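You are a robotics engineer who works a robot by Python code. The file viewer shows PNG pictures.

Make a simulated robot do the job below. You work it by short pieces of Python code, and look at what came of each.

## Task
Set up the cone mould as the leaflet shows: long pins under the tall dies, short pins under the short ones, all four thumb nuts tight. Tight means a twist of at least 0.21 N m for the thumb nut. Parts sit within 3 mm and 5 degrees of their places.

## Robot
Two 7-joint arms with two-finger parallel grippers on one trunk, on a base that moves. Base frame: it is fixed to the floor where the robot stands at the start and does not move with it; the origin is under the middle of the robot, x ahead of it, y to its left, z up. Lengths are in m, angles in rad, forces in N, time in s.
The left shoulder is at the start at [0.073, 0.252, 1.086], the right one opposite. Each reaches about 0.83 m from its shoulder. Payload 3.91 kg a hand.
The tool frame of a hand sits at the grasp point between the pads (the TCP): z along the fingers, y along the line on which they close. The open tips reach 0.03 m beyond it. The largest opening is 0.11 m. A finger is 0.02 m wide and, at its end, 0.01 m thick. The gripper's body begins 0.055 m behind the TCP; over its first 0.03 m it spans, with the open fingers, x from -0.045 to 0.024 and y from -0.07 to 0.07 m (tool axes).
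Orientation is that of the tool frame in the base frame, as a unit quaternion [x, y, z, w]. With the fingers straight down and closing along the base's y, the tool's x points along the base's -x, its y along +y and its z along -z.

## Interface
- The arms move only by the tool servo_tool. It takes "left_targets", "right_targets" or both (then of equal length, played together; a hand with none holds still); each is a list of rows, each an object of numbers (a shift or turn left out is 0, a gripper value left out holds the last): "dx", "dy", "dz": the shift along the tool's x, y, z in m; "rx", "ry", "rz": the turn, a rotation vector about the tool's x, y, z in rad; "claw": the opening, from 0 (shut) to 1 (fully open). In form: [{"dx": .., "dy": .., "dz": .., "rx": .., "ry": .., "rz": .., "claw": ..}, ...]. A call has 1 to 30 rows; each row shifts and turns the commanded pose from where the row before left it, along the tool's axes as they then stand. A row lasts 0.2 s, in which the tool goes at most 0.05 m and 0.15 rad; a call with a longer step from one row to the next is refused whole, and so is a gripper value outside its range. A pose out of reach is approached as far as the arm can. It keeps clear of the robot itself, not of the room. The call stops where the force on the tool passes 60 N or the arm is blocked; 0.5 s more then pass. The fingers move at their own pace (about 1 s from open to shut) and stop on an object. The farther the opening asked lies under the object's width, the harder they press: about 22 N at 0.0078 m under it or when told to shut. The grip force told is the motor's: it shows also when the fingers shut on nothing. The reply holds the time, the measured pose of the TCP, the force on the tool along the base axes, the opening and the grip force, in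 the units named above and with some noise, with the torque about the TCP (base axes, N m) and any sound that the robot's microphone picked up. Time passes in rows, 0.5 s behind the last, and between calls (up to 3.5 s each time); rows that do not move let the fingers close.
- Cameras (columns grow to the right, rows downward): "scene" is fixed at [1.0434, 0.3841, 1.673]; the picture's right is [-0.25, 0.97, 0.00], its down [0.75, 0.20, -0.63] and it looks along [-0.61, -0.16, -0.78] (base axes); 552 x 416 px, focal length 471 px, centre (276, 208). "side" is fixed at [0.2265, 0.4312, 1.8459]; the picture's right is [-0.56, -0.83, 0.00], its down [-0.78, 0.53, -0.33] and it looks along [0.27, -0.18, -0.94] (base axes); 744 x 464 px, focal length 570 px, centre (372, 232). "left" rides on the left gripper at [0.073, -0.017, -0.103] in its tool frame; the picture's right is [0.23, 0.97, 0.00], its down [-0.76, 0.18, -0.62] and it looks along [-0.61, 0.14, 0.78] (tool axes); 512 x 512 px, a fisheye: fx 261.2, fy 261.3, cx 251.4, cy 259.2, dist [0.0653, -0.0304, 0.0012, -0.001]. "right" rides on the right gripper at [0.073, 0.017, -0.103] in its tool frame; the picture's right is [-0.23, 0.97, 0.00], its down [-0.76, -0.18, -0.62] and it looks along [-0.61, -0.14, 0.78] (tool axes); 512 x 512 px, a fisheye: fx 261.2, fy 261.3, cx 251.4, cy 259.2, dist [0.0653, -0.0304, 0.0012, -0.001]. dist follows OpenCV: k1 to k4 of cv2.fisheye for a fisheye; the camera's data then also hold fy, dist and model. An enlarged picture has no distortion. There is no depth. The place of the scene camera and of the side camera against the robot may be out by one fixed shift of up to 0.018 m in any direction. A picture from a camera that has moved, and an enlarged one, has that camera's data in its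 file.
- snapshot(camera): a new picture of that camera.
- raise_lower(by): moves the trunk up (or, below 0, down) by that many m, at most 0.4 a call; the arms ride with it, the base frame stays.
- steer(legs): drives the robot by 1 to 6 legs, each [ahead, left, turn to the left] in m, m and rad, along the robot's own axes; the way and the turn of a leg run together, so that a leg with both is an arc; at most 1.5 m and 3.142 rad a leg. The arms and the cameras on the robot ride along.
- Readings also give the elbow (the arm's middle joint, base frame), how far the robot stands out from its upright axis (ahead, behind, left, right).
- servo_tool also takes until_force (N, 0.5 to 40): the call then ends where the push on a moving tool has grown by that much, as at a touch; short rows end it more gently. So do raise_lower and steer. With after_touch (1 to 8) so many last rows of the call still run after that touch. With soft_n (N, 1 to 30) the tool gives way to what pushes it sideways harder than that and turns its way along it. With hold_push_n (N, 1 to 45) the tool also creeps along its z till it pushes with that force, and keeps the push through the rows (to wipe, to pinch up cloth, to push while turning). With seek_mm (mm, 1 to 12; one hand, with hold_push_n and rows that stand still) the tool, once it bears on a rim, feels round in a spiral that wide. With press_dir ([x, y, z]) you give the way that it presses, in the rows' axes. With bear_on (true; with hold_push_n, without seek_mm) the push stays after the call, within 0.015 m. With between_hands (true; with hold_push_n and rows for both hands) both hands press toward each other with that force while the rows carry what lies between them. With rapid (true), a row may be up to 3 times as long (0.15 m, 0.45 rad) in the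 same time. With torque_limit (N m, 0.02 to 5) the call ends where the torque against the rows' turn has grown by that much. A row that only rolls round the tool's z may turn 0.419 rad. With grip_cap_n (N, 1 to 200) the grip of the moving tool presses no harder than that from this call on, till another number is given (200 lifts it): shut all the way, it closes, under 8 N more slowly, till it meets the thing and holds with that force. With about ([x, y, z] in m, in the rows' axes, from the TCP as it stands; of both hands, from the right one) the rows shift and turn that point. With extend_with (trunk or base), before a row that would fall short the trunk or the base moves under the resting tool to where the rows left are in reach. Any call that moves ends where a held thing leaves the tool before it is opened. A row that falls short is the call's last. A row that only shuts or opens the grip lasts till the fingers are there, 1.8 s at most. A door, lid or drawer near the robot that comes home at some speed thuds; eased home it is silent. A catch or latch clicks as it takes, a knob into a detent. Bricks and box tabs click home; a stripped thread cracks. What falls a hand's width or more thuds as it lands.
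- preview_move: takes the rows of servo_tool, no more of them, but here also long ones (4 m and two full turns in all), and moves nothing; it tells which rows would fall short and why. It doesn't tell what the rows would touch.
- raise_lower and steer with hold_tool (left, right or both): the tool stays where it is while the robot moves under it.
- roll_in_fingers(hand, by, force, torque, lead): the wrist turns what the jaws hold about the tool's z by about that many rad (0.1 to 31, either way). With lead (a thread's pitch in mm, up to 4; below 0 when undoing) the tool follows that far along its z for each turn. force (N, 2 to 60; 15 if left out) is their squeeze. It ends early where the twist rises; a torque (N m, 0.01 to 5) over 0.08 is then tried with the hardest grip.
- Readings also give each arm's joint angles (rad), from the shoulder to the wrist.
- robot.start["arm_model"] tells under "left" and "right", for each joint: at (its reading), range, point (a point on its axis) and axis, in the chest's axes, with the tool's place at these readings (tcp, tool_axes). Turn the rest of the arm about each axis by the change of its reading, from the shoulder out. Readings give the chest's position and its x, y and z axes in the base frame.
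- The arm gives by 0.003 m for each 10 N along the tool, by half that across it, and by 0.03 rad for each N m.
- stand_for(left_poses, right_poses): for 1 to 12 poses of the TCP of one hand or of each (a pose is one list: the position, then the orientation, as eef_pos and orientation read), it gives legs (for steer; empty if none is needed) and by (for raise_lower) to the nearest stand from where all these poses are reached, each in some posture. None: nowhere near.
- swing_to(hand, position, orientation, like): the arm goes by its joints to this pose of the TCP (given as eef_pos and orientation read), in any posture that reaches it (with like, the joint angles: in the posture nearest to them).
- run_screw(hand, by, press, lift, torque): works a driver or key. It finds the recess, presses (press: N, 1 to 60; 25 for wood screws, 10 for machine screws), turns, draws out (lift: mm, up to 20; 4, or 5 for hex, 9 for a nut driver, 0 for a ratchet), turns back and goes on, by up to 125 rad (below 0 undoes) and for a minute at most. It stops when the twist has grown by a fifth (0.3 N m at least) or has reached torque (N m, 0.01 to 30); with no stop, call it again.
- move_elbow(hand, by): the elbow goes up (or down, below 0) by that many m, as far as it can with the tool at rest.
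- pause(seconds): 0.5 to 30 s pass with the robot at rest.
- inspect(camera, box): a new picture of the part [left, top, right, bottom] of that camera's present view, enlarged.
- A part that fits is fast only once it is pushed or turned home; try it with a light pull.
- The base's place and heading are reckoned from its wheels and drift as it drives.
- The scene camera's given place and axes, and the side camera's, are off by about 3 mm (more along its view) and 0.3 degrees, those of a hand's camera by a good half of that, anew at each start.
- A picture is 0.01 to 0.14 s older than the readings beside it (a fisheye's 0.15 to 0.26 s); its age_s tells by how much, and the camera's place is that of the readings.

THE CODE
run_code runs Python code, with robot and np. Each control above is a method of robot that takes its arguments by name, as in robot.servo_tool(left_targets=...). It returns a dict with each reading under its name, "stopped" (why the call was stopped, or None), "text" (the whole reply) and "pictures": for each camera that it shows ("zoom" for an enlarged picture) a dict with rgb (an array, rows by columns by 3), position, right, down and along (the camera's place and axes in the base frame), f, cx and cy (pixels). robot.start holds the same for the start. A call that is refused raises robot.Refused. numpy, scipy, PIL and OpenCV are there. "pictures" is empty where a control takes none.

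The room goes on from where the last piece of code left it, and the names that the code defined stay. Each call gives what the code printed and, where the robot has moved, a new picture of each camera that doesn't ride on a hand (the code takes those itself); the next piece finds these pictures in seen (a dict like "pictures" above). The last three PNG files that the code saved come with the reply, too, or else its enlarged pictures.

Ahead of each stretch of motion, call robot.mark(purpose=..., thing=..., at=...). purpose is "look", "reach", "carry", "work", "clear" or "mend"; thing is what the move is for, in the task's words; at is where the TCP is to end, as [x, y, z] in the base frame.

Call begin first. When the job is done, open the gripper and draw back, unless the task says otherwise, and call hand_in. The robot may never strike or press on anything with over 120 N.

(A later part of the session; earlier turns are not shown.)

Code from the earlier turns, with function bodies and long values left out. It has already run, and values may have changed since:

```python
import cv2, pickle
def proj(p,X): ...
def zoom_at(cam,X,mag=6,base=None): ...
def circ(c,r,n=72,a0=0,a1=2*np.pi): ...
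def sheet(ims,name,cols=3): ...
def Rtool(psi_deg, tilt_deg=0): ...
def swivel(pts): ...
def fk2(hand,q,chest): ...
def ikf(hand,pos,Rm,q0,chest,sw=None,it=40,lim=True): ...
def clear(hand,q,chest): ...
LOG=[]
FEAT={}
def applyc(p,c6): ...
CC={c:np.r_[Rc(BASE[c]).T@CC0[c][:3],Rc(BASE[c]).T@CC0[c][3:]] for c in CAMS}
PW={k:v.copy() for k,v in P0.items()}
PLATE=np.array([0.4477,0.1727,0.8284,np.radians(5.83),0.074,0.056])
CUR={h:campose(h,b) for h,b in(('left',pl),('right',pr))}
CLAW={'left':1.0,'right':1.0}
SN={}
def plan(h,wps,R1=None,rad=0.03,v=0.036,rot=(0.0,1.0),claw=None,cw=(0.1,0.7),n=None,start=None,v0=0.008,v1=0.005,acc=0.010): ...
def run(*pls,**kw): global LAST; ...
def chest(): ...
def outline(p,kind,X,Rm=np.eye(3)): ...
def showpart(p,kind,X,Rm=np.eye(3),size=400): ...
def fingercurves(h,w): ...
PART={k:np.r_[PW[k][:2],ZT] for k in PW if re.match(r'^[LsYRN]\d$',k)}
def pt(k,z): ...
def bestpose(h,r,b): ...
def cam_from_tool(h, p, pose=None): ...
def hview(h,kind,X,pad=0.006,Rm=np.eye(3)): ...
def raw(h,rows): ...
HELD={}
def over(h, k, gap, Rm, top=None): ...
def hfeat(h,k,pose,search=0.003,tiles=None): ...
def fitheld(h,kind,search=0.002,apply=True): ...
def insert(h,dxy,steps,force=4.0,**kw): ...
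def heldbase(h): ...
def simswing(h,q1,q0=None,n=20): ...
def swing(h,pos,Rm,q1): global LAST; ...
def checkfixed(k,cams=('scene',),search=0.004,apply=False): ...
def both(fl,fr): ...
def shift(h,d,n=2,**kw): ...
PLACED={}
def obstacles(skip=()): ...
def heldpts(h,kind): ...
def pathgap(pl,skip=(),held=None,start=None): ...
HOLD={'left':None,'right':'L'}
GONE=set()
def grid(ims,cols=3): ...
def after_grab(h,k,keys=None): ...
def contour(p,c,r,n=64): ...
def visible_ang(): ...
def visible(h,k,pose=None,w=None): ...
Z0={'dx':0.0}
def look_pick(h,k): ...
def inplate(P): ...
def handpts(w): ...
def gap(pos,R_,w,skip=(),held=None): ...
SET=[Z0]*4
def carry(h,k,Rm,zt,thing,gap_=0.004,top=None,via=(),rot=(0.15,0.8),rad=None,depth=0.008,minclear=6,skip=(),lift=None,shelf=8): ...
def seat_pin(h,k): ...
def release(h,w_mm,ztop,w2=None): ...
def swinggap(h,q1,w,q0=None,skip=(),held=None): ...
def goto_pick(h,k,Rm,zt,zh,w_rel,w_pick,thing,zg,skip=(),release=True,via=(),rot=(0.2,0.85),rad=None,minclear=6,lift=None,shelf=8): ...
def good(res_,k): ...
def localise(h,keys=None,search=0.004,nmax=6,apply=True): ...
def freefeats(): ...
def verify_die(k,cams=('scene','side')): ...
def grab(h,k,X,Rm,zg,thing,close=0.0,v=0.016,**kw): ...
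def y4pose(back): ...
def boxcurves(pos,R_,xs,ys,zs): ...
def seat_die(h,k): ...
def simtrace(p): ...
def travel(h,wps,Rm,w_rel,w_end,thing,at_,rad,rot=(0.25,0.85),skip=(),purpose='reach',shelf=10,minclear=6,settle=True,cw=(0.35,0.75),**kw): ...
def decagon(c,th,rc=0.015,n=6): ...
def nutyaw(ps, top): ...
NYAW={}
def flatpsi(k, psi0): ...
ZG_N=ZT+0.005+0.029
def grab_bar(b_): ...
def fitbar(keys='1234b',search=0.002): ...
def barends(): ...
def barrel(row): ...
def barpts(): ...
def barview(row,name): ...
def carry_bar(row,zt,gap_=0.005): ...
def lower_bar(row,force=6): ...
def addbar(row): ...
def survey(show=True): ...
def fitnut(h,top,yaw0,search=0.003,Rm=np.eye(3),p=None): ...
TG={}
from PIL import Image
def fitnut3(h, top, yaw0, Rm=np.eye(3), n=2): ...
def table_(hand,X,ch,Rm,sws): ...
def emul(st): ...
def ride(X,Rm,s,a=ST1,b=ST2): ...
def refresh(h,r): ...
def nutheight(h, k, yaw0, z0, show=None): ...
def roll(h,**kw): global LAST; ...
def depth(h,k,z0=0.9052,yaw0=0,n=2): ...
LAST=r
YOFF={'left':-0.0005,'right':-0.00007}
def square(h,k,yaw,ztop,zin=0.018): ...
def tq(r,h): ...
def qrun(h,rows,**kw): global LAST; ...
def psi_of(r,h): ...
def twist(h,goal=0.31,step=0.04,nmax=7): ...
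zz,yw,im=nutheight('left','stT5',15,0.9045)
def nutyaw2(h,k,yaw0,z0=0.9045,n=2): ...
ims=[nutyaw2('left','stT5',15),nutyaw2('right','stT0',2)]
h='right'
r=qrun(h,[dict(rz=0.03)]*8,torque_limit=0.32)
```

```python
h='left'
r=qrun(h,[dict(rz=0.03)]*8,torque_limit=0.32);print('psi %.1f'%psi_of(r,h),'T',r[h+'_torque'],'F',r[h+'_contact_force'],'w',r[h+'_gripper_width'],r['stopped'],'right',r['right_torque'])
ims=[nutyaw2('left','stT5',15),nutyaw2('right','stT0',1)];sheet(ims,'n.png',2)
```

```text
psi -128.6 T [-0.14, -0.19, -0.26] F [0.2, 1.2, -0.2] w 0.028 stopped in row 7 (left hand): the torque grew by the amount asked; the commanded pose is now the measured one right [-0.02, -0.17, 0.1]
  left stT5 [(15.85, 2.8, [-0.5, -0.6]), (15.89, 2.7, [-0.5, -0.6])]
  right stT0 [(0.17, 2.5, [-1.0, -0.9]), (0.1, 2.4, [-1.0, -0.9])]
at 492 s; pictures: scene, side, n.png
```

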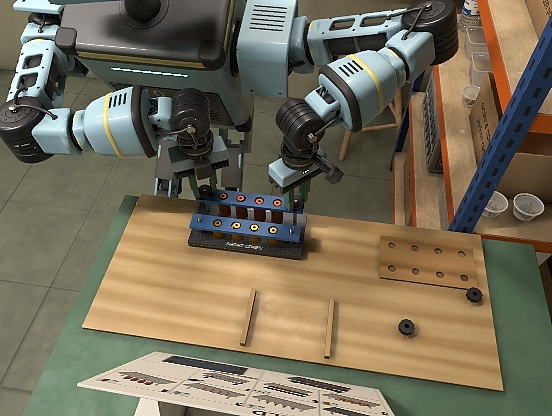

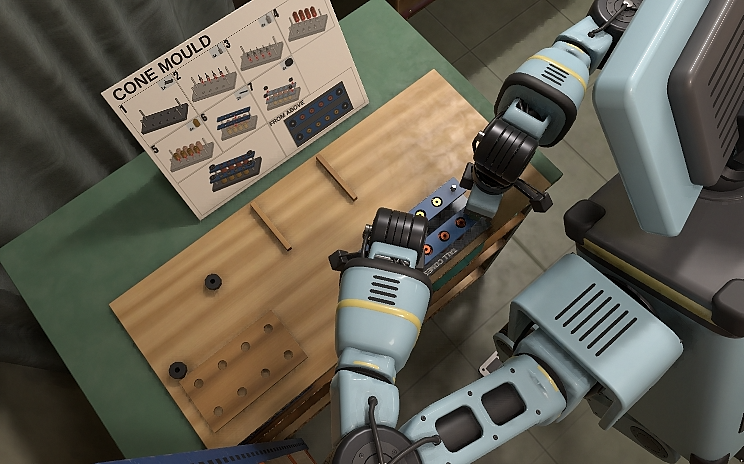

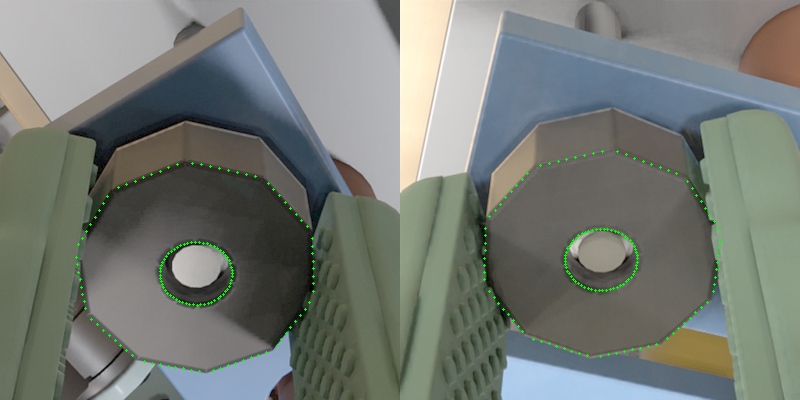

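```python
r=qrun(h,[dict(rz=0.025)]*4);print('psi %.1f'%psi_of(r,h),'T',r[h+'_torque'],'F',r[h+'_contact_force'],'w',r[h+'_gripper_width'],r['stopped'],'right',r['right_torque'],r['text'].split('\n')[-2:])
ims=[nutyaw2('left','stT5',15)];sheet(ims,'n.png',1)
```

```text
psi -132.6 T [-0.03, 0.03, 0.43] F [0.9, 0.0, -0.8] w 0.028 None right [-0.17, -0.24, 0.09] ['chest position: [0.1618, -0.101, 1.0937]', 'chest axes: [[0.854, 0.0861, -0.513], [-0.1003, 0.995, 0.0], [0.5104, 0.0515, 0.8584]]']
  left stT5 [(15.07, 2.4, [0.3, -1.2]), (15.39, 2.5, [0.3, -1.2])]
at 493 s; pictures: scene, side, n.png
```

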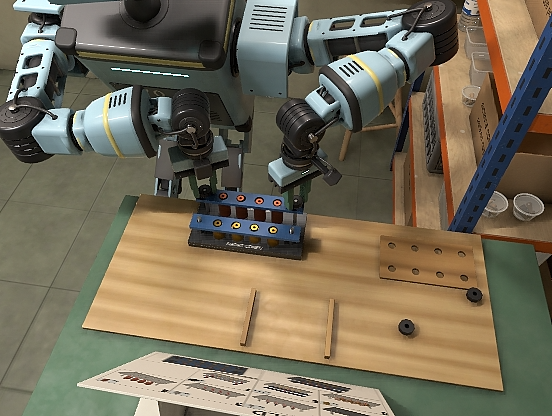

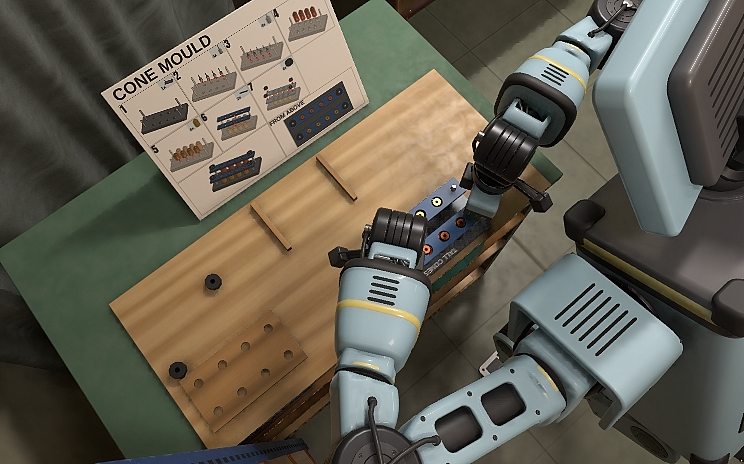

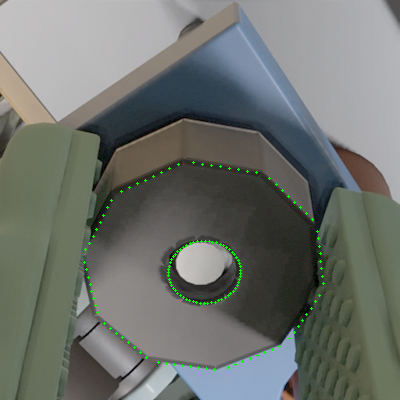

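```python
for k,kk in(('nT0','stT0'),('nT5','stT5')): PLACED[k]=(*PW[kk][:2],0.015,0.9046)
GONE|={'stT0','stT5'}
def sw_of(h,q): return swivel(fk2(h,q,chest())[2])
print('swivel now',sw_of('left',np.array(LAST['left_joint angles'])),NYAW)
def sim_from(pl,q):
    out=[]
    for x,R_ in zip(pl['pos'],pl['Rs']):
        q,e_=ikf('left',x,R_,q,chest());out.append((clear('left',q,chest()).min(),q[1],sw_of('left',q),e_))
    o=np.array(out);return q,'minclear %d end %d q2max %.2f sw end %.0f err %.4f q %s'%(o[:,0].min(),o[-1,0],o[:,1].max(),o[-1,2],o[:,3].max(),np.round(q,2))
q0=np.array(LAST['left_joint angles']);p0=CUR['left'][0]
def leg_(p,R0,e,R1,via,zt=0.97): return plan('left',[np.r_[p[:2],max(p[2]+0.04,0.90)]]+via+[np.r_[e[:2],e[2]+0.05],e],R1,start=(p,R0),rad=0.04)
for seq in(['N2','stS5','N3','stS0'],['N2','stS0','N3','stS5'],['N3','stS0','N2','stS5'],['N3','stS5','N2','stS0']):
    q=q0;p=p0;R0=CUR['left'][1];print(seq)
    for k in seq:
        e=np.r_[PW[k][:2],0.845 if k[0]=='N' else 0.91];R1=Rtool(-90 if k[0]=='N' else 0)
        pl=leg_(p,R0,e,R1,[np.array([0.56,0.45,0.95])]);q,t=sim_from(pl,q);print('  ',k,t);p=e;R0=R1
        if k[0]=='s':
            q,_=ikf('left',e,Rtool(-120),q,chest(),sw_of('left',q)-20);R0=Rtool(-120)
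```

```text
swivel now 71.5057774839562 {'N1': np.float64(19.0), 'N2': np.float64(3.0), 'N3': np.float64(28.0), 'N4': np.float64(29.0)}
['N2', 'stS5', 'N3', 'stS0']
   N2 minclear 25 end 27 q2max 2.09 sw end 47 err 0.0001 q [-0.6   2.    0.44  0.79  2.25 -1.22 -2.25]
   stS5 minclear 26 end 165 q2max 2.44 sw end 38 err 0.0001 q [ 0.14  2.44  0.06  2.23  2.08 -0.78  0.56]
   N3 minclear 140 end 141 q2max 2.57 sw end 29 err 0.0001 q [-0.53  2.34  0.16  1.02  2.54 -1.03 -2.  ]
   stS0 minclear 142 end 219 q2max 2.57 sw end 58 err 0.0005 q [-0.42  2.57  0.94  2.21  1.86 -1.08  1.3 ]
['N2', 'stS0', 'N3', 'stS5']
   N2 minclear 25 end 27 q2max 2.09 sw end 47 err 0.0001 q [-0.6   2.    0.44  0.79  2.25 -1.22 -2.25]
   stS0 minclear 25 end 219 q2max 2.57 sw end 58 err 0.0005 q [-0.42  2.57  0.94  2.21  1.86 -1.08  1.3 ]
   N3 minclear 82 end 106 q2max 2.57 sw end 58 err 0.0011 q [-0.69  2.13  0.73  1.02  2.03 -1.22 -1.82]
   stS5 minclear 75 end 80 q2max 2.13 sw end 69 err 0.0001 q [-0.07  2.    0.5   2.23  1.77 -1.25  0.76]
['N3', 'stS0', 'N2', 'stS5']
   N3 minclear 65 end 118 q2max 2.21 sw end 46 err 0.0000 q [-0.6   2.21  0.48  1.02  2.23 -1.14 -1.88]
   stS0 minclear 110 end 219 q2max 2.57 sw end 58 err 0.0005 q [-0.42  2.57  0.94  2.21  1.86 -1.08  1.3 ]
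   N2 minclear 19 end 21 q2max 2.57 sw end 58 err 0.0011 q [-0.69  1.95  0.69  0.79  2.07 -1.28 -2.21]
   stS5 minclear 19 end 78 q2max 1.99 sw end 70 err 0.0001 q [-0.09  1.98  0.53  2.23  1.76 -1.27  0.76]
['N3', 'stS5', 'N2', 'stS0']
   N3 minclear 65 end 118 q2max 2.21 sw end 46 err 0.0000 q [-0.6   2.21  0.48  1.02  2.23 -1.14 -1.88]
   stS5 minclear 112 end 175 q2max 2.48 sw end 35 err 0.0001 q [ 0.14  2.48  0.03  2.23  2.12 -0.74  0.53]
   N2 minclear 38 end 40 q2max 2.57 sw end 32 err 0.0001 q [-0.54  2.1   0.13  0.79  2.53 -1.15 -2.34]
   stS0 minclear 39 end 219 q2max 2.57 sw end 58 err 0.0005 q [-0.42  2.57  0.94  2.21  1.86 -1.08  1.3 ]
at 493 s; pictures: none, as the robot has not moved
```

```python
print({k:np.round(PW[k],4).tolist() for k in PW if k[0]=='W' or k in('N2','N3')})
ims=[]
for cam in('side','scene'):
    z=applyc(zoom_at(cam,PW['N2']),CC[cam]);im=cv2.resize(z['rgb'],None,fx=1.6,fy=1.6)
    for ps,col in((flatpsi('N2',0),(0,255,0)),(flatpsi('N2',20),(255,0,0))):
        Rm=Rtool(ps);w=0.045
        for sg in(-1,1):
            P=np.array([[x,sg*(w/2+y),0] for x,y in((-.01,0),(.01,0),(.01,.0105),(-.01,.0105))])@Rm.T+np.r_[PW['N2'][:2],0.817]
            cv2.polylines(im,[np.round(1.6*proj(z,P)).astype(np.int32)],True,col,1)
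    for u,v in proj(z,circ(PW['N2'],0.015,30)): cv2.circle(im,(int(1.6*u),int(1.6*v)),1,(255,255,0),-1)
    Image.fromarray(im).save(cam+'_z.png')
print(flatpsi('N2',0),flatpsi('N2',20))
```

```text
{'N2': [0.486, 0.666, 0.8268], 'N3': [0.5927, 0.5394, 0.8268], 'W11': [0.4041, 0.4918, 0.817], 'W12': [0.3984, 0.5415, 0.8168], 'W13': [0.3929, 0.5912, 0.8167], 'W14': [0.3875, 0.6409, 0.8167], 'W21': [0.4636, 0.4983, 0.817], 'W22': [0.4581, 0.548, 0.8168], 'W23': [0.4526, 0.5978, 0.8168], 'W24': [0.4471, 0.6475, 0.8169]}
-15.0 21.0
at 493 s; pictures: side_z.png, scene_z.png
```

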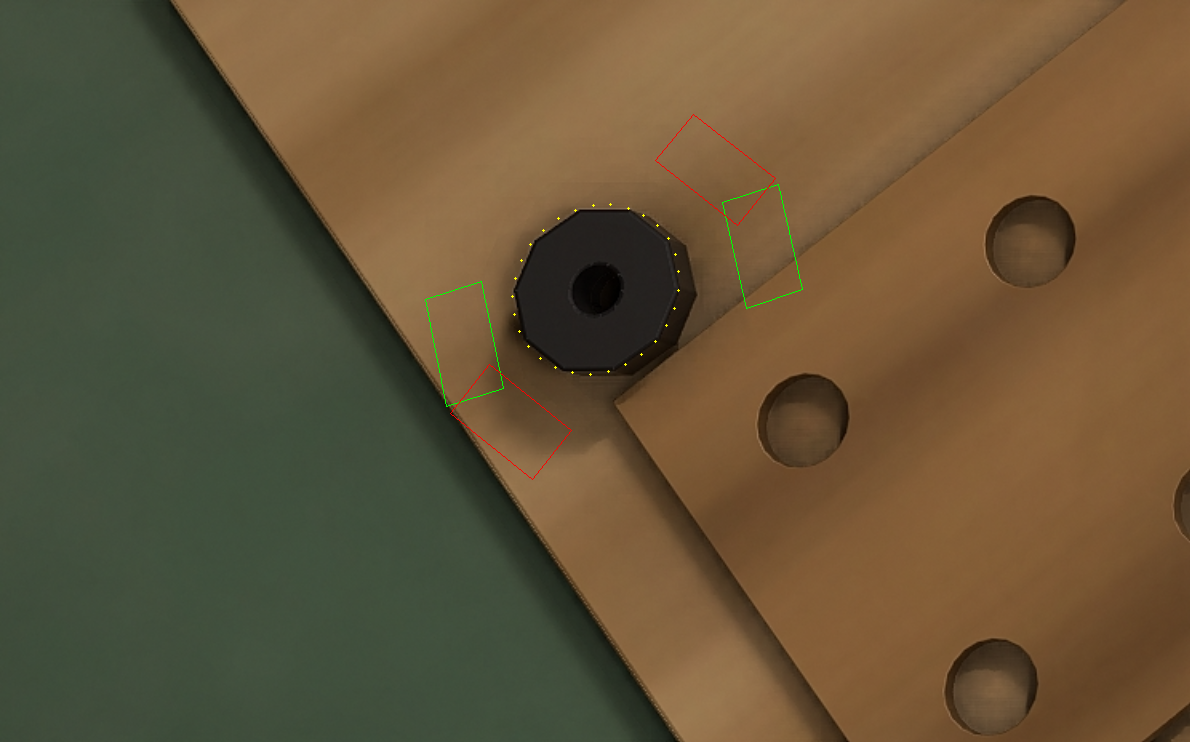

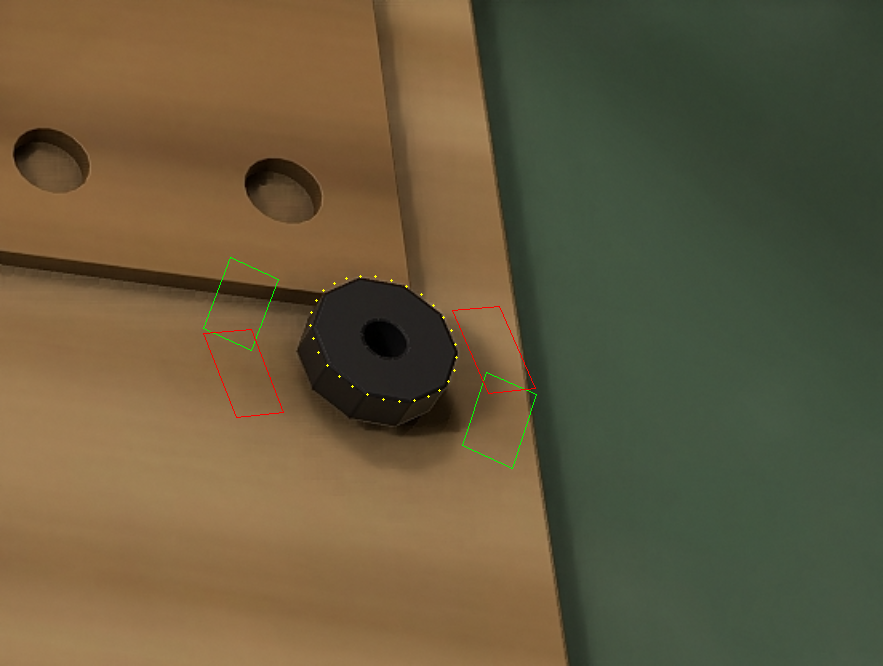

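```python
for h in('left','right'): refresh(h,LAST);CLAW[h]=0.045/0.11
R_N2=Rtool(21);pL=CUR['left'][0];pR=CUR['right'][0];eN=np.r_[PW['N2'][:2]+[0.0007,-0.0005],ZG_N+0.022]
plL=plan('left',[np.r_[pL[:2],0.965],[0.53,0.42,0.95],[0.525,0.62,0.91],np.r_[eN[:2],0.885],eN],R_N2,rad=[0.025,0.12,0.05,0.012],rot=(0.14,0.9),v1=0.004)
plR=plan('right',[np.r_[pR[:2],0.975],[0.44,-0.17,1.0]],Rtool(90),rad=0.04,rot=(0.25,1.0))
print(len(plL['rows']),pathgap(plL,skip=('nT5',)),pathgap(plR,skip=('nT0',)),simtrace(plL))
print([gap(x,R_,0.045)[0] for x,R_ in zip(plL['pos'][:8],plL['Rs'])],[gap(x,R_,0.045)[0] for x,R_ in zip(plR['pos'][:8],plR['Rs'])])
print(robot.preview_move(left_targets=plL['rows'])['text'],robot.preview_move(right_targets=plR['rows'])['text'])
for i in range(4,len(plL['pos']),2):
    o=[]
    for sw in(80,65,50,35):
        q,e=ikf('left',plL['pos'][i],plL['Rs'][i],np.array([-0.6,2.0,0.44,1.2,2.2,-1.2,-1.0]),chest(),sw,lim=False);o.append(int(clear('left',q,chest()).min()) if e<1e-3 else None)
    print(np.round(plL['pos'][i],3),o)
```

```text
32 (5.9, 'barT33') (6.3, 'barT2') ('65/1.90 65/1.90 65/1.91 66/1.91 66/1.91 67/1.92 68/1.93 70/1.94 72/1.96 75/1.98 78/2.00 80/2.01 82/2.03 83/2.04 84/2.04 85/2.05 86/2.06 86/2.06 86/2.06 80/2.07 74/2.07 69/2.08 63/2.09 58/2.09 51/2.08 44/2.07 38/2.06 33/2.06 32/2.06 32/2.05 32/2.05 32/2.05', array([-0.48,  2.05,  0.24,  0.8 ,  2.37, -1.22, -0.34]))
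[6.5, 6.5, 11.8, 23.4, 30.5, 34.2, 43.8, 54.3] [7.2, 16.8, 38.6, 47.4, 66.3, 96.8, 130.6, 161.1]
Traceback (most recent call last):
  File "code149", line 7, in <module>
    print(robot.preview_move(left_targets=plL['rows'])['text'],robot.preview_move(right_targets=plR['rows'])['text'])
          ~~~~~~~~~~~~~~~~~~^^^^^^^^^^^^^^^^^^^^^^^^^^
Refused: the rows must be a list of 1 to 30 entries
at 493 s; pictures: none, as the robot has not moved
```

```python
plL=plan('left',[np.r_[pL[:2],0.965],[0.53,0.42,0.95],[0.525,0.62,0.91],np.r_[eN[:2],0.885],eN],R_N2,rad=[0.025,0.12,0.05,0.012],rot=(0.08,0.96),v1=0.004,n=26)
print(len(plL['rows']),pathgap(plL,skip=('nT5',)),simtrace(plL),max(abs(r_['rz']) for r_ in plL['rows']))
print([gap(x,R_,0.045)[0] for x,R_ in zip(plL['pos'],plL['Rs'])])
print(robot.preview_move(left_targets=plL['rows'])['text'],robot.preview_move(right_targets=plR['rows'])['text'])
for i in range(3,len(plL['pos']),2):
    o=[]
    for sw in(80,65,50,35):
        q,e=ikf('left',plL['pos'][i],plL['Rs'][i],np.array([-0.6,2.0,0.44,1.2,2.2,-1.2,-1.0]),chest(),sw,lim=False);o.append(int(clear('left',q,chest()).min()) if e<1e-3 else None)
    print(np.round(plL['pos'][i],3),o)
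```

```text
26 (6.2, 'barT33') ('65/1.90 65/1.90 66/1.91 67/1.92 68/1.93 70/1.94 72/1.96 76/1.98 78/2.00 81/2.02 83/2.03 84/2.04 85/2.05 85/2.05 86/2.06 81/2.06 74/2.07 67/2.08 60/2.08 53/2.08 44/2.07 37/2.06 32/2.05 31/2.05 32/2.05 32/2.05', array([-0.48,  2.05,  0.25,  0.8 ,  2.37, -1.22, -0.34])) 0.14619091417089303
[6.5, 7.7, 19.6, 29.8, 33.6, 46.3, 63.2, 81.2, 93.0, 106.7, 123.0, 110.5, 94.8, 84.1, 76.7, 76.4, 82.2, 70.7, 56.1, 46.4, 39.7, 34.2, 27.8, 20.6, 15.4, 12.9]
every row is in reach every row is in reach
[0.417 0.284 0.963] [59, 86, 128, 183]
[0.448 0.322 0.96 ] [59, 84, 123, 174]
[0.479 0.36  0.956] [60, 83, 118, 165]
[0.504 0.403 0.95 ] [61, 81, 114, 156]
[0.52  0.449 0.943] [62, 79, 108, 145]
[0.527 0.497 0.934] [63, 77, 101, 133]
[0.527 0.546 0.925] [63, 72, 88, 107]
[0.524 0.595 0.915] [49, 56, 68, 85]
[0.512 0.634 0.902] [34, 40, 50, 64]
[0.494 0.656 0.89 ] [19, 24, 33, 45]
[0.487 0.665 0.875] [12, 17, 26, 37]
[0.487 0.666 0.867] [13, 17, 26, 37]
at 493 s; pictures: scene, side
```

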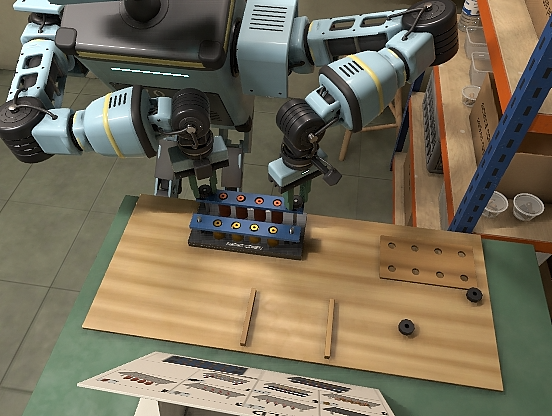

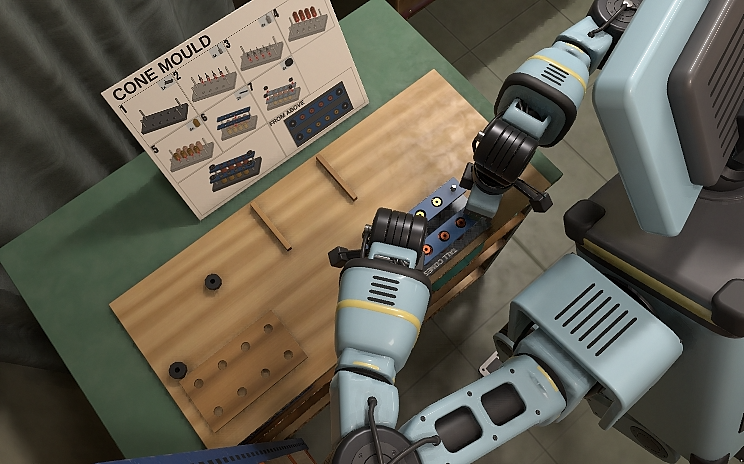

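```python
robot.mark(purpose='clear',thing='thumb nuts',at=[0.44,-0.17,1.0])
r=run(raw('left',[{'claw':45/110}]),raw('right',[{'claw':45/110}]))
ims=[nutyaw2('left','stT5',15,n=1),nutyaw2('right','stT0',1,n=1)]
pL=CUR['left'][0];pR=CUR['right'][0]
plL=plan('left',[np.r_[pL[:2],0.965],[0.53,0.42,0.95],[0.525,0.62,0.91],np.r_[eN[:2],0.885],eN],R_N2,rad=[0.025,0.12,0.05,0.012],rot=(0.08,0.96),v1=0.004,n=26)
plR=plan('right',[np.r_[pR[:2],0.975],[0.44,-0.17,1.0]],Rtool(80),rad=0.04,rot=(0.25,1.0),n=14)
plL['rows']+=SET
robot.mark(purpose='reach',thing='thumb nut',at=[float(eN[0]),float(eN[1]),float(ZG_N)])
r=run(plL,plR)
h='left';ims+=[cv2.resize(i,(400,400)) for i in localise(h,nmax=6)[:3]]
X,yw,ql,im=fitnut(h,PW['N2'],3,0.004);ims.append(im);print(X,yw,ql,'in tool',np.round(1000*CUR[h][1].T@(X-CUR[h][0]),2));TG[h]=(X,yw,ql)
sheet(ims,'n.png',3);Image.fromarray(SN['left']['rgb']).resize((768,768)).save('l.png')
```

```text
left tcp [0.4048 0.2712 0.9227] rd [0.4087 0.271  0.9228] psi -133.28 z [ 0.0052 -0.0023] F [-1.3, -0.3, 0.1] w 0.0451 g 0.1 q [ 0.26  1.92  0.24  2.42  1.76 -1.29 -1.51]
  elbow [0.1836, 0.4697, 1.1926] clear [ 82.  67. 160. 308. 288.]
right tcp [0.4265 0.0719 0.9218] rd [0.4295 0.071  0.9216] psi 34.68 z [-0.001   0.0039] F [0.2, -0.6, 0.2] w 0.0449 g 0.0 q [ 2.08 -0.19 -1.47  1.66  1.55 -1.68  1.35]
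  t 493.9 stopped None ["left joints allow a turn about the tool's z of: [1.396, -4.712]", "right joints allow a turn about the tool's z of: [1.571, -4.363]"]
  left stT5 [(15.37, 3.1, [-1.0, -0.8])]
  right stT0 [(-1.8, 2.6, [-0.9, -0.9])]
left tcp [0.4865 0.6662 0.8674] rd [0.492  0.6664 0.8675] psi 21.01 z [-0.0011 -0.0005] F [-0.3, 1.0, -0.3] w 0.0451 g 0.0 q [-0.5   2.06  0.26  0.79  2.37 -1.23 -0.34]
  elbow [0.2791, 0.4574, 1.1426] clear [102.  87.  36. 117.  70.]
right tcp [ 0.4389 -0.1708  0.9987] rd [ 0.4415 -0.1719  0.9979] psi 80.01 z [ 0.0014 -0.0009] F [0.7, 0.1, -0.6] w 0.0449 g 0.1 q [ 2.24  0.54 -1.32  2.31  1.88 -1.73  0.52]
  t 500.0 stopped None ["left joints allow a turn about the tool's z of: [2.618, -3.491]", "right joints allow a turn about the tool's z of: [2.793, -3.491]"]
  loc left [-1.77  0.43  0.47] [-0.4  0.2  1.4] {'N2': 0.1, 'W23': 0.02, 'W22': 0.13, 'N3': 0.1} dropped ['W24', 'W14']
[0.486  0.666  0.8268] 2.777950999259091 3.249885408291728 in tool [-1.07 -1.04 41.02]
at 500 s; pictures: scene, side, n.png, l.png
```

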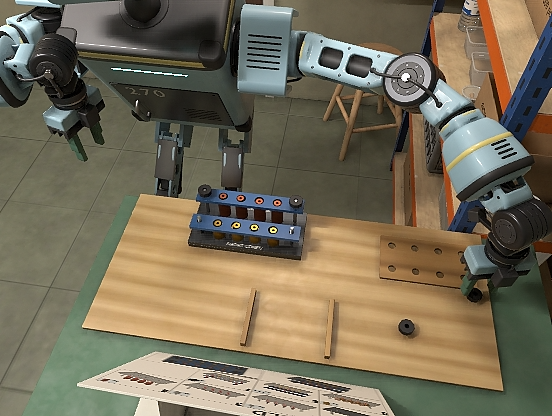

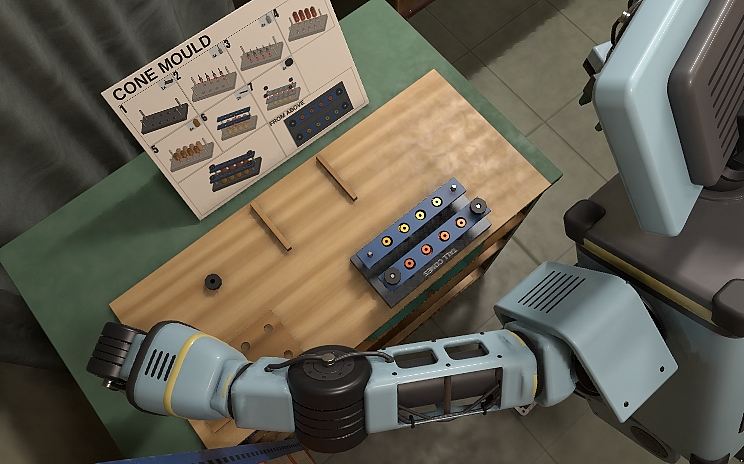

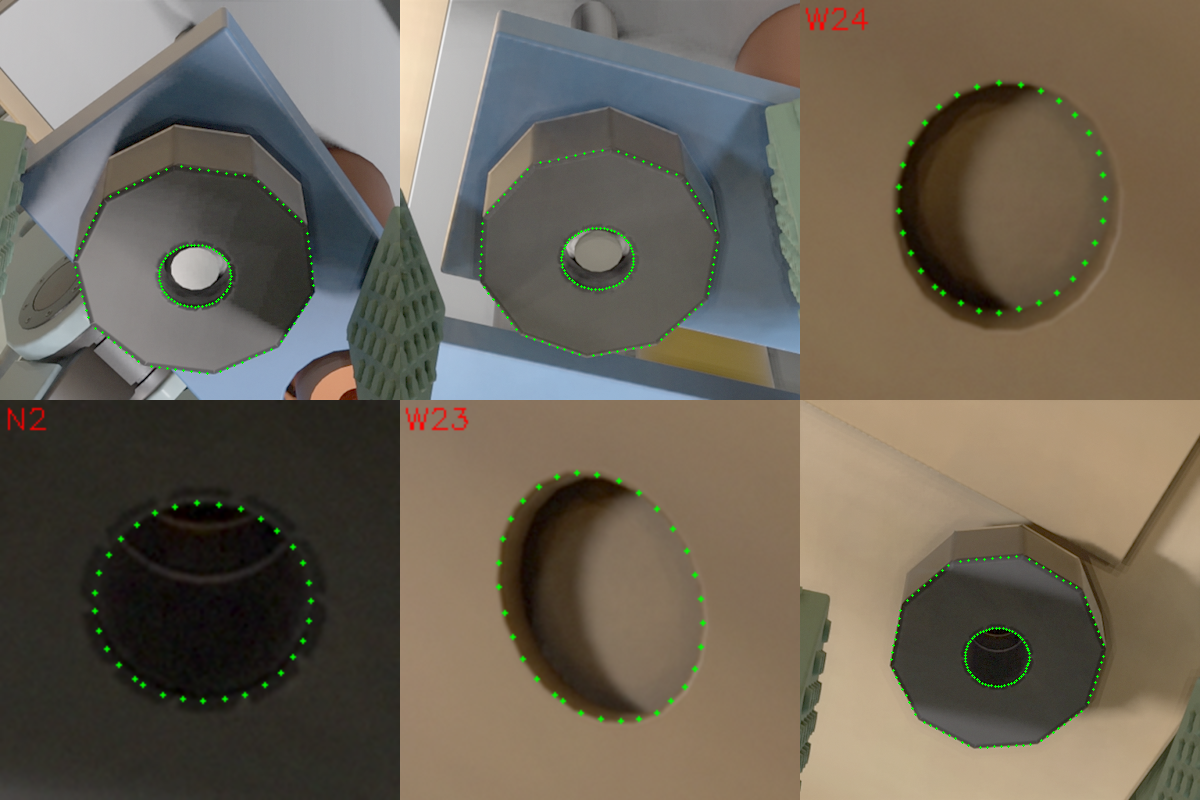

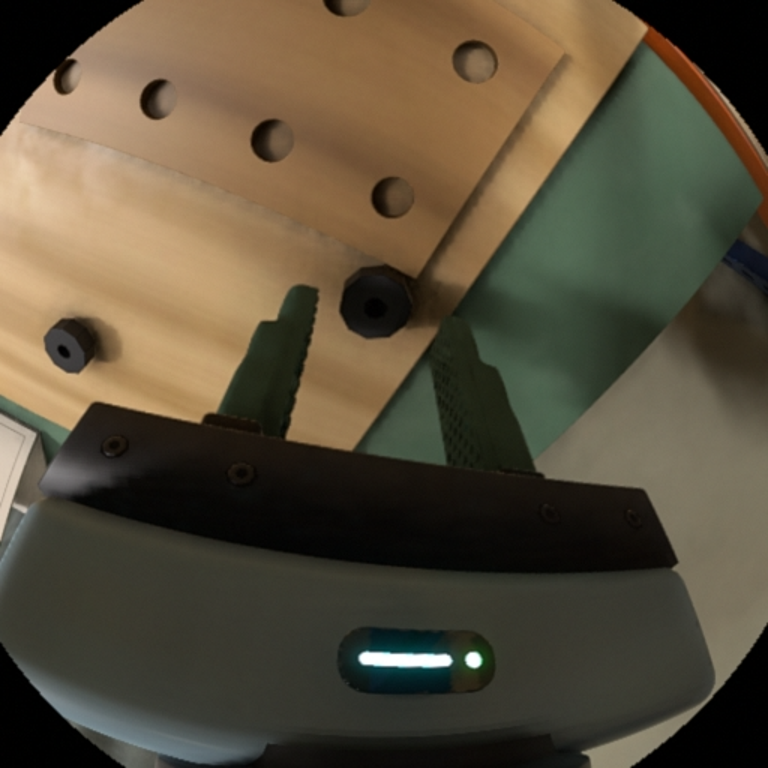

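```python
def descend(h,zin=0.019):
    X=TG[h][0];e=X-CUR[h][1]@[0,YOFF[h],zin];p=plan(h,[e],v1=0.003);p['rows']+=[Z0,Z0,Z0];run(p)
    X,yw,ql,im=fitnut(h,X,TG[h][1],0.004);v=CUR[h][1].T@(X-CUR[h][0]);print('in tool',np.round(1000*v,2),yw,ql);TG[h]=(X,yw,ql);return v,im
v,im=descend('left',0.0195);sheet([im],'n.png',1)
```

```text
left tcp [0.4872 0.6654 0.8464] rd [0.4921 0.6647 0.8472] psi 21.01 z [-0.0016 -0.0005] F [-0.7, 0.5, 0.0] w 0.0451 g 0.0 q [-0.58  2.06  0.3   0.77  2.39 -1.19 -0.35]
  elbow [0.2844, 0.4555, 1.1308] clear [103.  88.  39. 118.  71.]
  t 501.3 stopped None ["left joints allow a turn about the tool's z of: [2.618, -3.491]"]
in tool [-0.29 -0.8  19.59] 2.8483978177746048 3.33787751015328
at 501 s; pictures: scene, side, n.png
```

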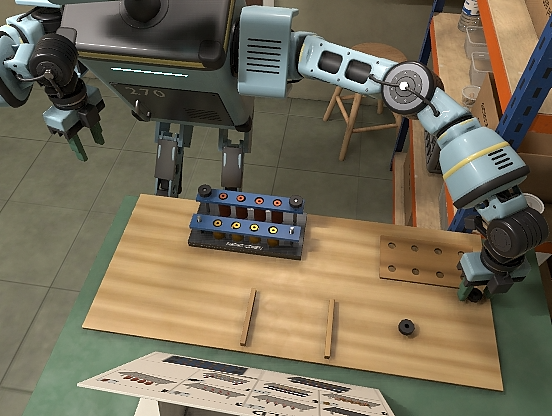

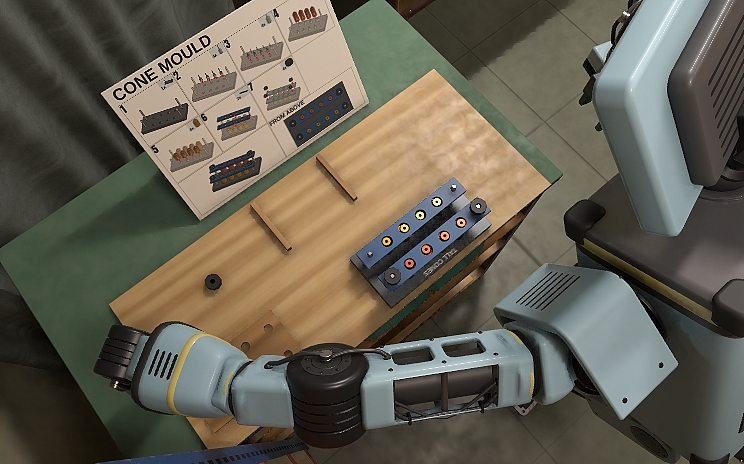

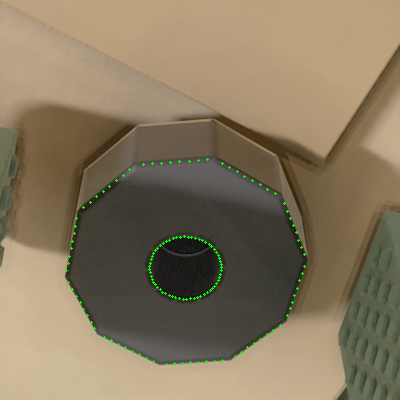

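```python
def gripnut(h,k):
    run(raw(h,[{'claw':0.0},Z0]));o,im=fitnut3(h,TG[h][0],TG[h][1]);print(np.round(o,2));m=o.mean(0)
    HOLD[h]='N';HELD[h]=(m[:3]+[0,0,16])/1000;PART.pop(k);return im
im=gripnut('left','N2');sheet([cv2.resize(im,(400,400))],'n.png',1)
R_S=Rtool(15);e=over(h,'stS0',0.004,R_S);p0=CUR[h][0]
pl=plan(h,[np.r_[p0[:2],0.885],[0.53,0.60,0.92],[0.55,0.30,0.955],np.r_[e[:2],0.955],e],R_S,rad=[0.025,0.06,0.1,0.025],v1=0.003)
print(len(pl['rows']),pathgap(pl,skip=('stS0',),held=heldpts(h,'N')),simtrace(pl));print(robot.preview_move(left_targets=pl['rows'])['text'])
```

```text
left tcp [0.4872 0.6654 0.8464] rd [0.4921 0.6646 0.8471] psi 21.00 z [-0.0016 -0.0006] F [-0.4, 0.9, -0.5] w 0.029 g 22.4 q [-0.58  2.06  0.3   0.77  2.39 -1.19 -0.35]
  elbow [0.2844, 0.4555, 1.1308] clear [103.  88.  39. 118.  71.]
  t 502.3 stopped None ["left joints allow a turn about the tool's z of: [2.618, -3.491]"]
[[-0.24 -0.52 19.57  2.61 14.96  4.36]
 [-0.24 -0.52 19.57  2.64 14.96  4.36]]
23 (17.8, 'barS0') ('33/2.05 33/2.05 41/2.07 59/2.10 75/2.12 90/2.14 103/2.16 109/2.20 117/2.23 127/2.28 139/2.33 152/2.38 166/2.43 182/2.49 199/2.55 206/2.57 208/2.57 211/2.57 213/2.57 216/2.57 217/2.57 218/2.57 218/2.57', array([-0.37,  2.57,  0.94,  2.21,  1.91, -1.09,  1.54]))
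every row is in reach
at 502 s; pictures: scene, side, n.png
```

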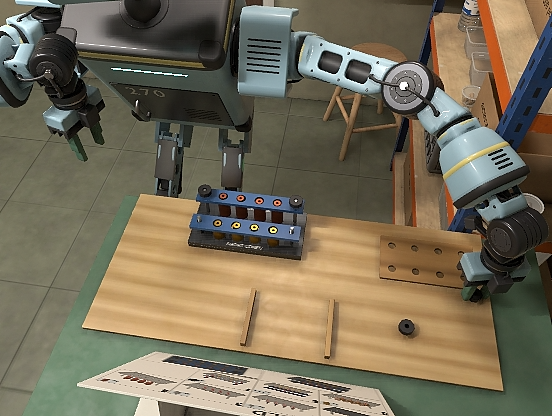

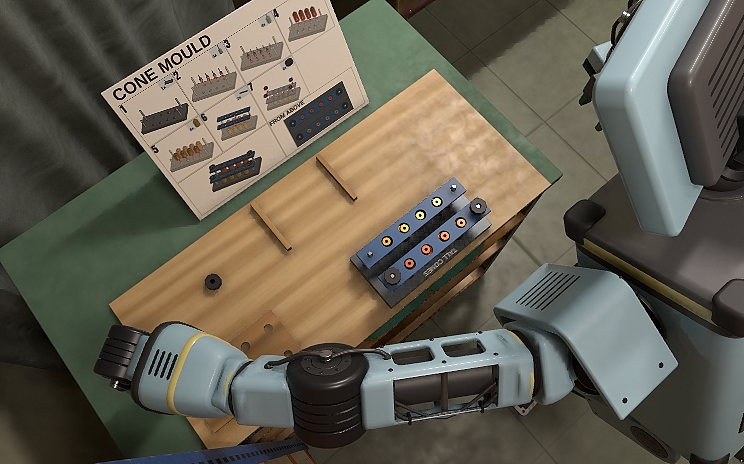

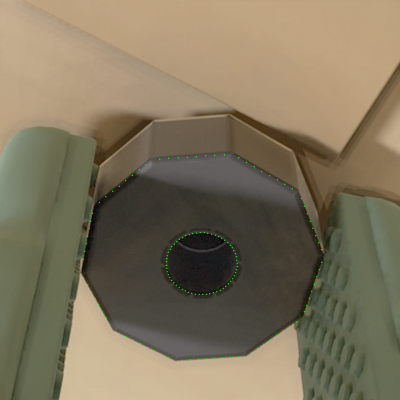

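```python
pl['rows']+=SET;robot.mark(purpose='carry',thing='thumb nut',at=[float(x) for x in e-[0,0,0.013]]);r=run(pl)
ims=localise(h,nmax=8);sheet(ims,'loc.png',8);print(np.round(1000*(heldbase(h)-PW['stS0']),2),'swivel',sw_of('left',np.array(r['left_joint angles'])))
top=CUR[h][0]+CUR[h][1]@(HELD[h]-[0,0,0.016]);X,yw,ql,im=fitnut(h,top,-3,0.002);print('nut top in tool',np.round(1000*CUR[h][1].T@(X-CUR[h][0]),2),yw,ql)
Image.fromarray(SN['left']['rgb']).resize((768,768)).save('l.png')
```

```text
left tcp [0.4865 0.0787 0.9234] rd [0.4898 0.0776 0.9236] psi 15.13 z [-0.0014  0.0052] F [0.3, -0.2, -0.4] w 0.029 g 21.9 q [-0.55  2.5   1.14  2.2   1.82 -1.25  1.59]
  elbow [0.392, 0.3539, 1.2039] clear [218. 203. 335. 518. 507.]
  t 507.8 stopped None ["left joints allow a turn about the tool's z of: [4.538, -1.396]"]
  loc left [-0.4   0.62  0.15] [ 0.2 -0.2  1.5] {'ET1': 0.1, 'ET2': 0.07, 'ES2': 0.06, 'ET3': 0.04, 'ES3': 0.04, 'ET4': 0.09, 'ES4': 0.1, 'stS5': 0.01} dropped []
[-0.03 -0.25  3.49] swivel 67.56211899356333
nut top in tool [-0.24 -0.5  19.57] -2.7843308653696717 2.432444198939617
at 508 s; pictures: scene, side, loc.png, l.png
```

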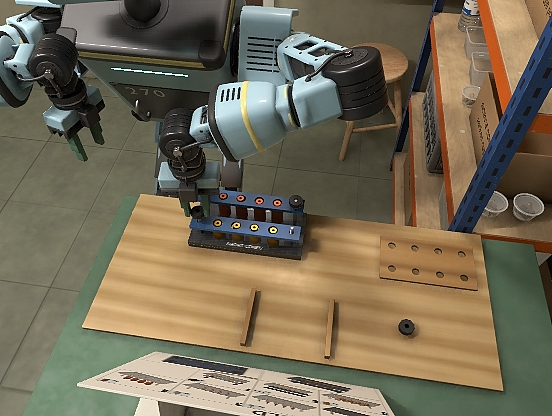

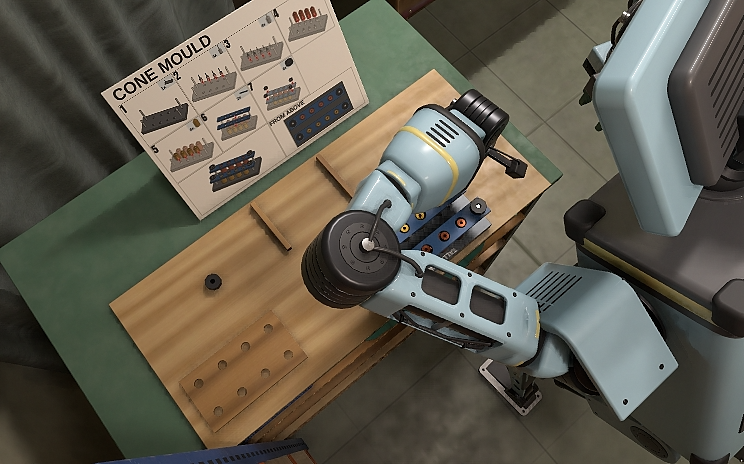

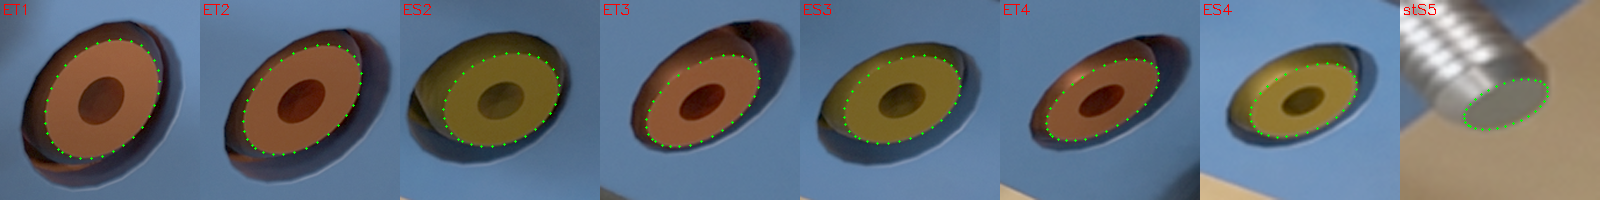

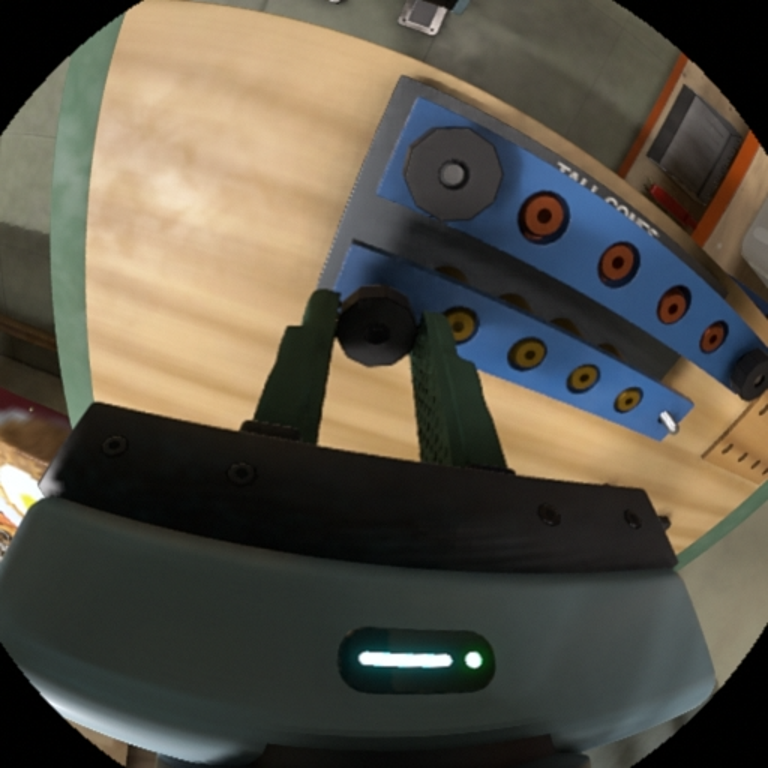

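```python
r=insert(h,[0,0],[0.0015]+[0.001]*4+[0.0015]*4+[0.001]*5,force=3.0)
ims=localise(h,nmax=6);print(np.round(1000*(heldbase(h)-PW['stS0']),2),r['left_torque'])
```

```text
left tcp [0.4871 0.0783 0.9115] rd [0.49   0.0772 0.9115] psi 15.08 z [-0.0003  0.0037] F [0.4, 0.0, 0.0] w 0.029 g 21.7 q [-0.57  2.5   1.11  2.2   1.78 -1.23  1.6 ]
  elbow [0.3939, 0.3566, 1.1988] clear [220. 205. 337. 518. 507.]
  t 510.4 stopped stopped in row 10 (left hand): the force on the tool changed by as much as was asked; the commanded pose now lies on the row's line, as far along as the tool got ["left joints allow a turn about the tool's z of: [4.538, -1.396]", "stopped in row 10 (left hand): the force on the tool changed by as much as was asked; the commanded pose now lies on the row's line, as far along as the tool got"]
  loc left [-1.2   1.19 -0.18] [ 0.1 -0.   1.4] {'ET1': 0.14, 'ET2': 0.07, 'ES2': 0.05, 'ES3': 0.07, 'ET3': 0.04, 'ET4': 0.12} dropped []
[-0.23 -0.09 -8.79] [-0.08, 0.01, -0.02]
at 510 s; pictures: scene, side, 1368_zoom.png, 1369_zoom.png, 1370_zoom.png
```

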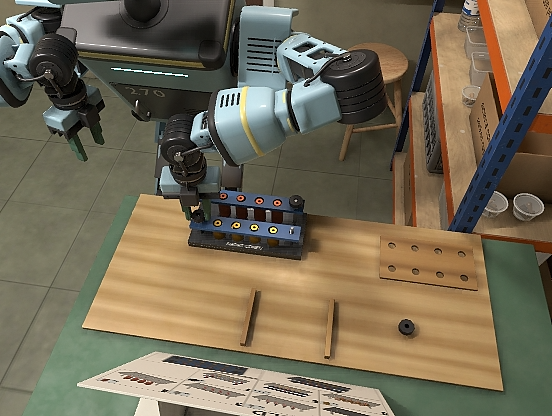

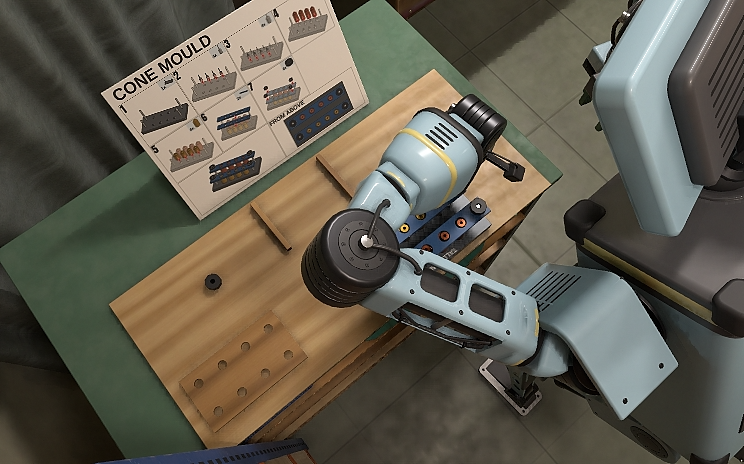

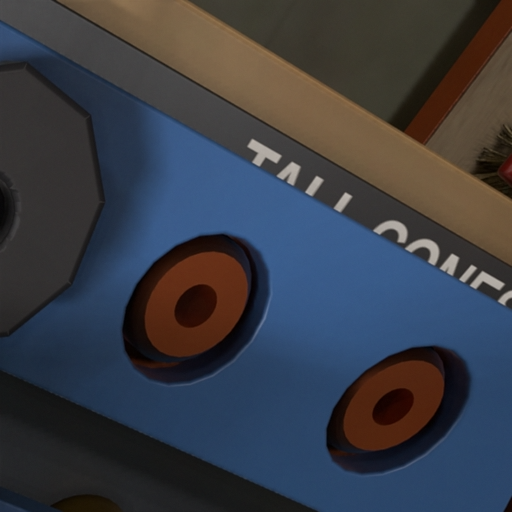

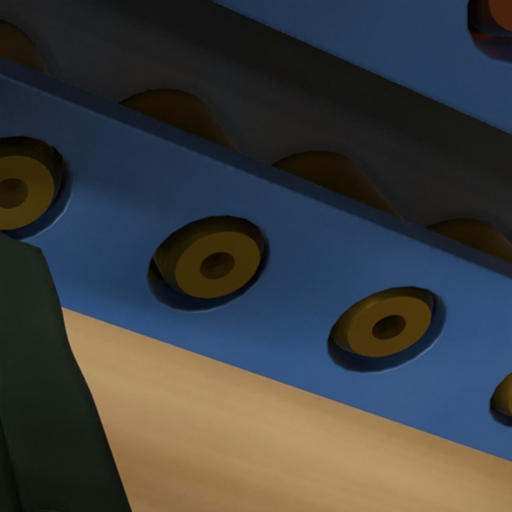

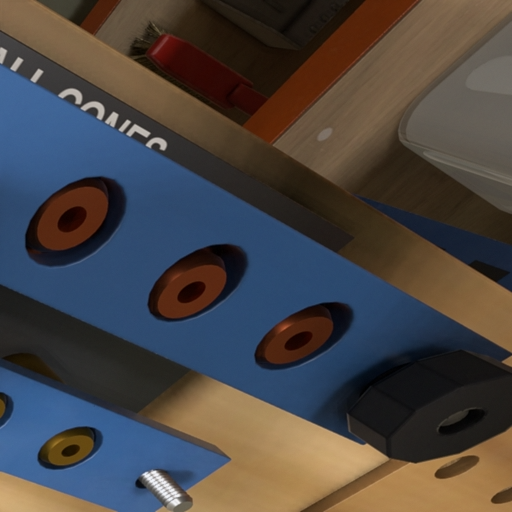

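```python
robot.mark(purpose='work',thing='thumb nut',at=[float(x) for x in CUR[h][0]-[0,0,0.005]])
z_a=nutheight(h,'stS0',-3,0.8915)[0]
r=run(raw(h,[dict(rz=0.15)]+[dict(rz=0.28)]*10+[dict(rz=0.1),Z0,Z0]),hold_push_n=3.0,torque_limit=0.15,about=[-0.0002,0.0,0.027]);print(r['left_torque'],r.get('left_mean force'))
z_b,yw,im=nutheight(h,'stS0',-3-175,0.891);print(np.round(1000*(heldbase(h)-PW['stS0']),2),z_a-z_b);sheet([im],'n.png',1)
```

```text
loc left [ 0.08  0.09 -0.02] [0.  0.  0.8] {'ET1': 0.08, 'ET2': 0.05, 'ES2': 0.03, 'ES3': 0.06, 'ET3': 0.04, 'ET4': 0.08} dropped []
  nut top z 0.8912 side err 0.08 mm yaw -3.5 q 2.9 in tool [-0.37 -0.42 20.05]
left tcp [0.4861 0.0784 0.9106] rd [0.4893 0.0781 0.9104] psi -160.01 z [ 0.0019 -0.0016] F [-1.5, -3.0, 2.0] w 0.029 g 22.2 q [-0.63  2.48  1.18  2.2   1.75 -1.28 -1.44]
  elbow [0.3976, 0.3634, 1.1845] clear [214. 199. 332. 516. 506.]
  t 513.3 stopped None ["left joints allow a turn about the tool's z of: [1.571, -4.363]"]
[0.03, 0.06, 0.0] [-1.7, -3.11, 2.23]
  loc left [ 0.2   0.41 -0.24] [ 1.2 -0.2  2.8] {'ES1': 0.24, 'ES2': 0.14, 'ET2': 0.13, 'ES3': 0.1, 'ET3': 0.17, 'ES4': 0.21} dropped []
  nut top z 0.8914 side err 0.20 mm yaw -177.6 q 2.9 in tool [ 0.22 -0.59 18.98]
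[-0.48 -0.06 -9.69] -0.0002018751232684135
at 513 s; pictures: scene, side, n.png
```

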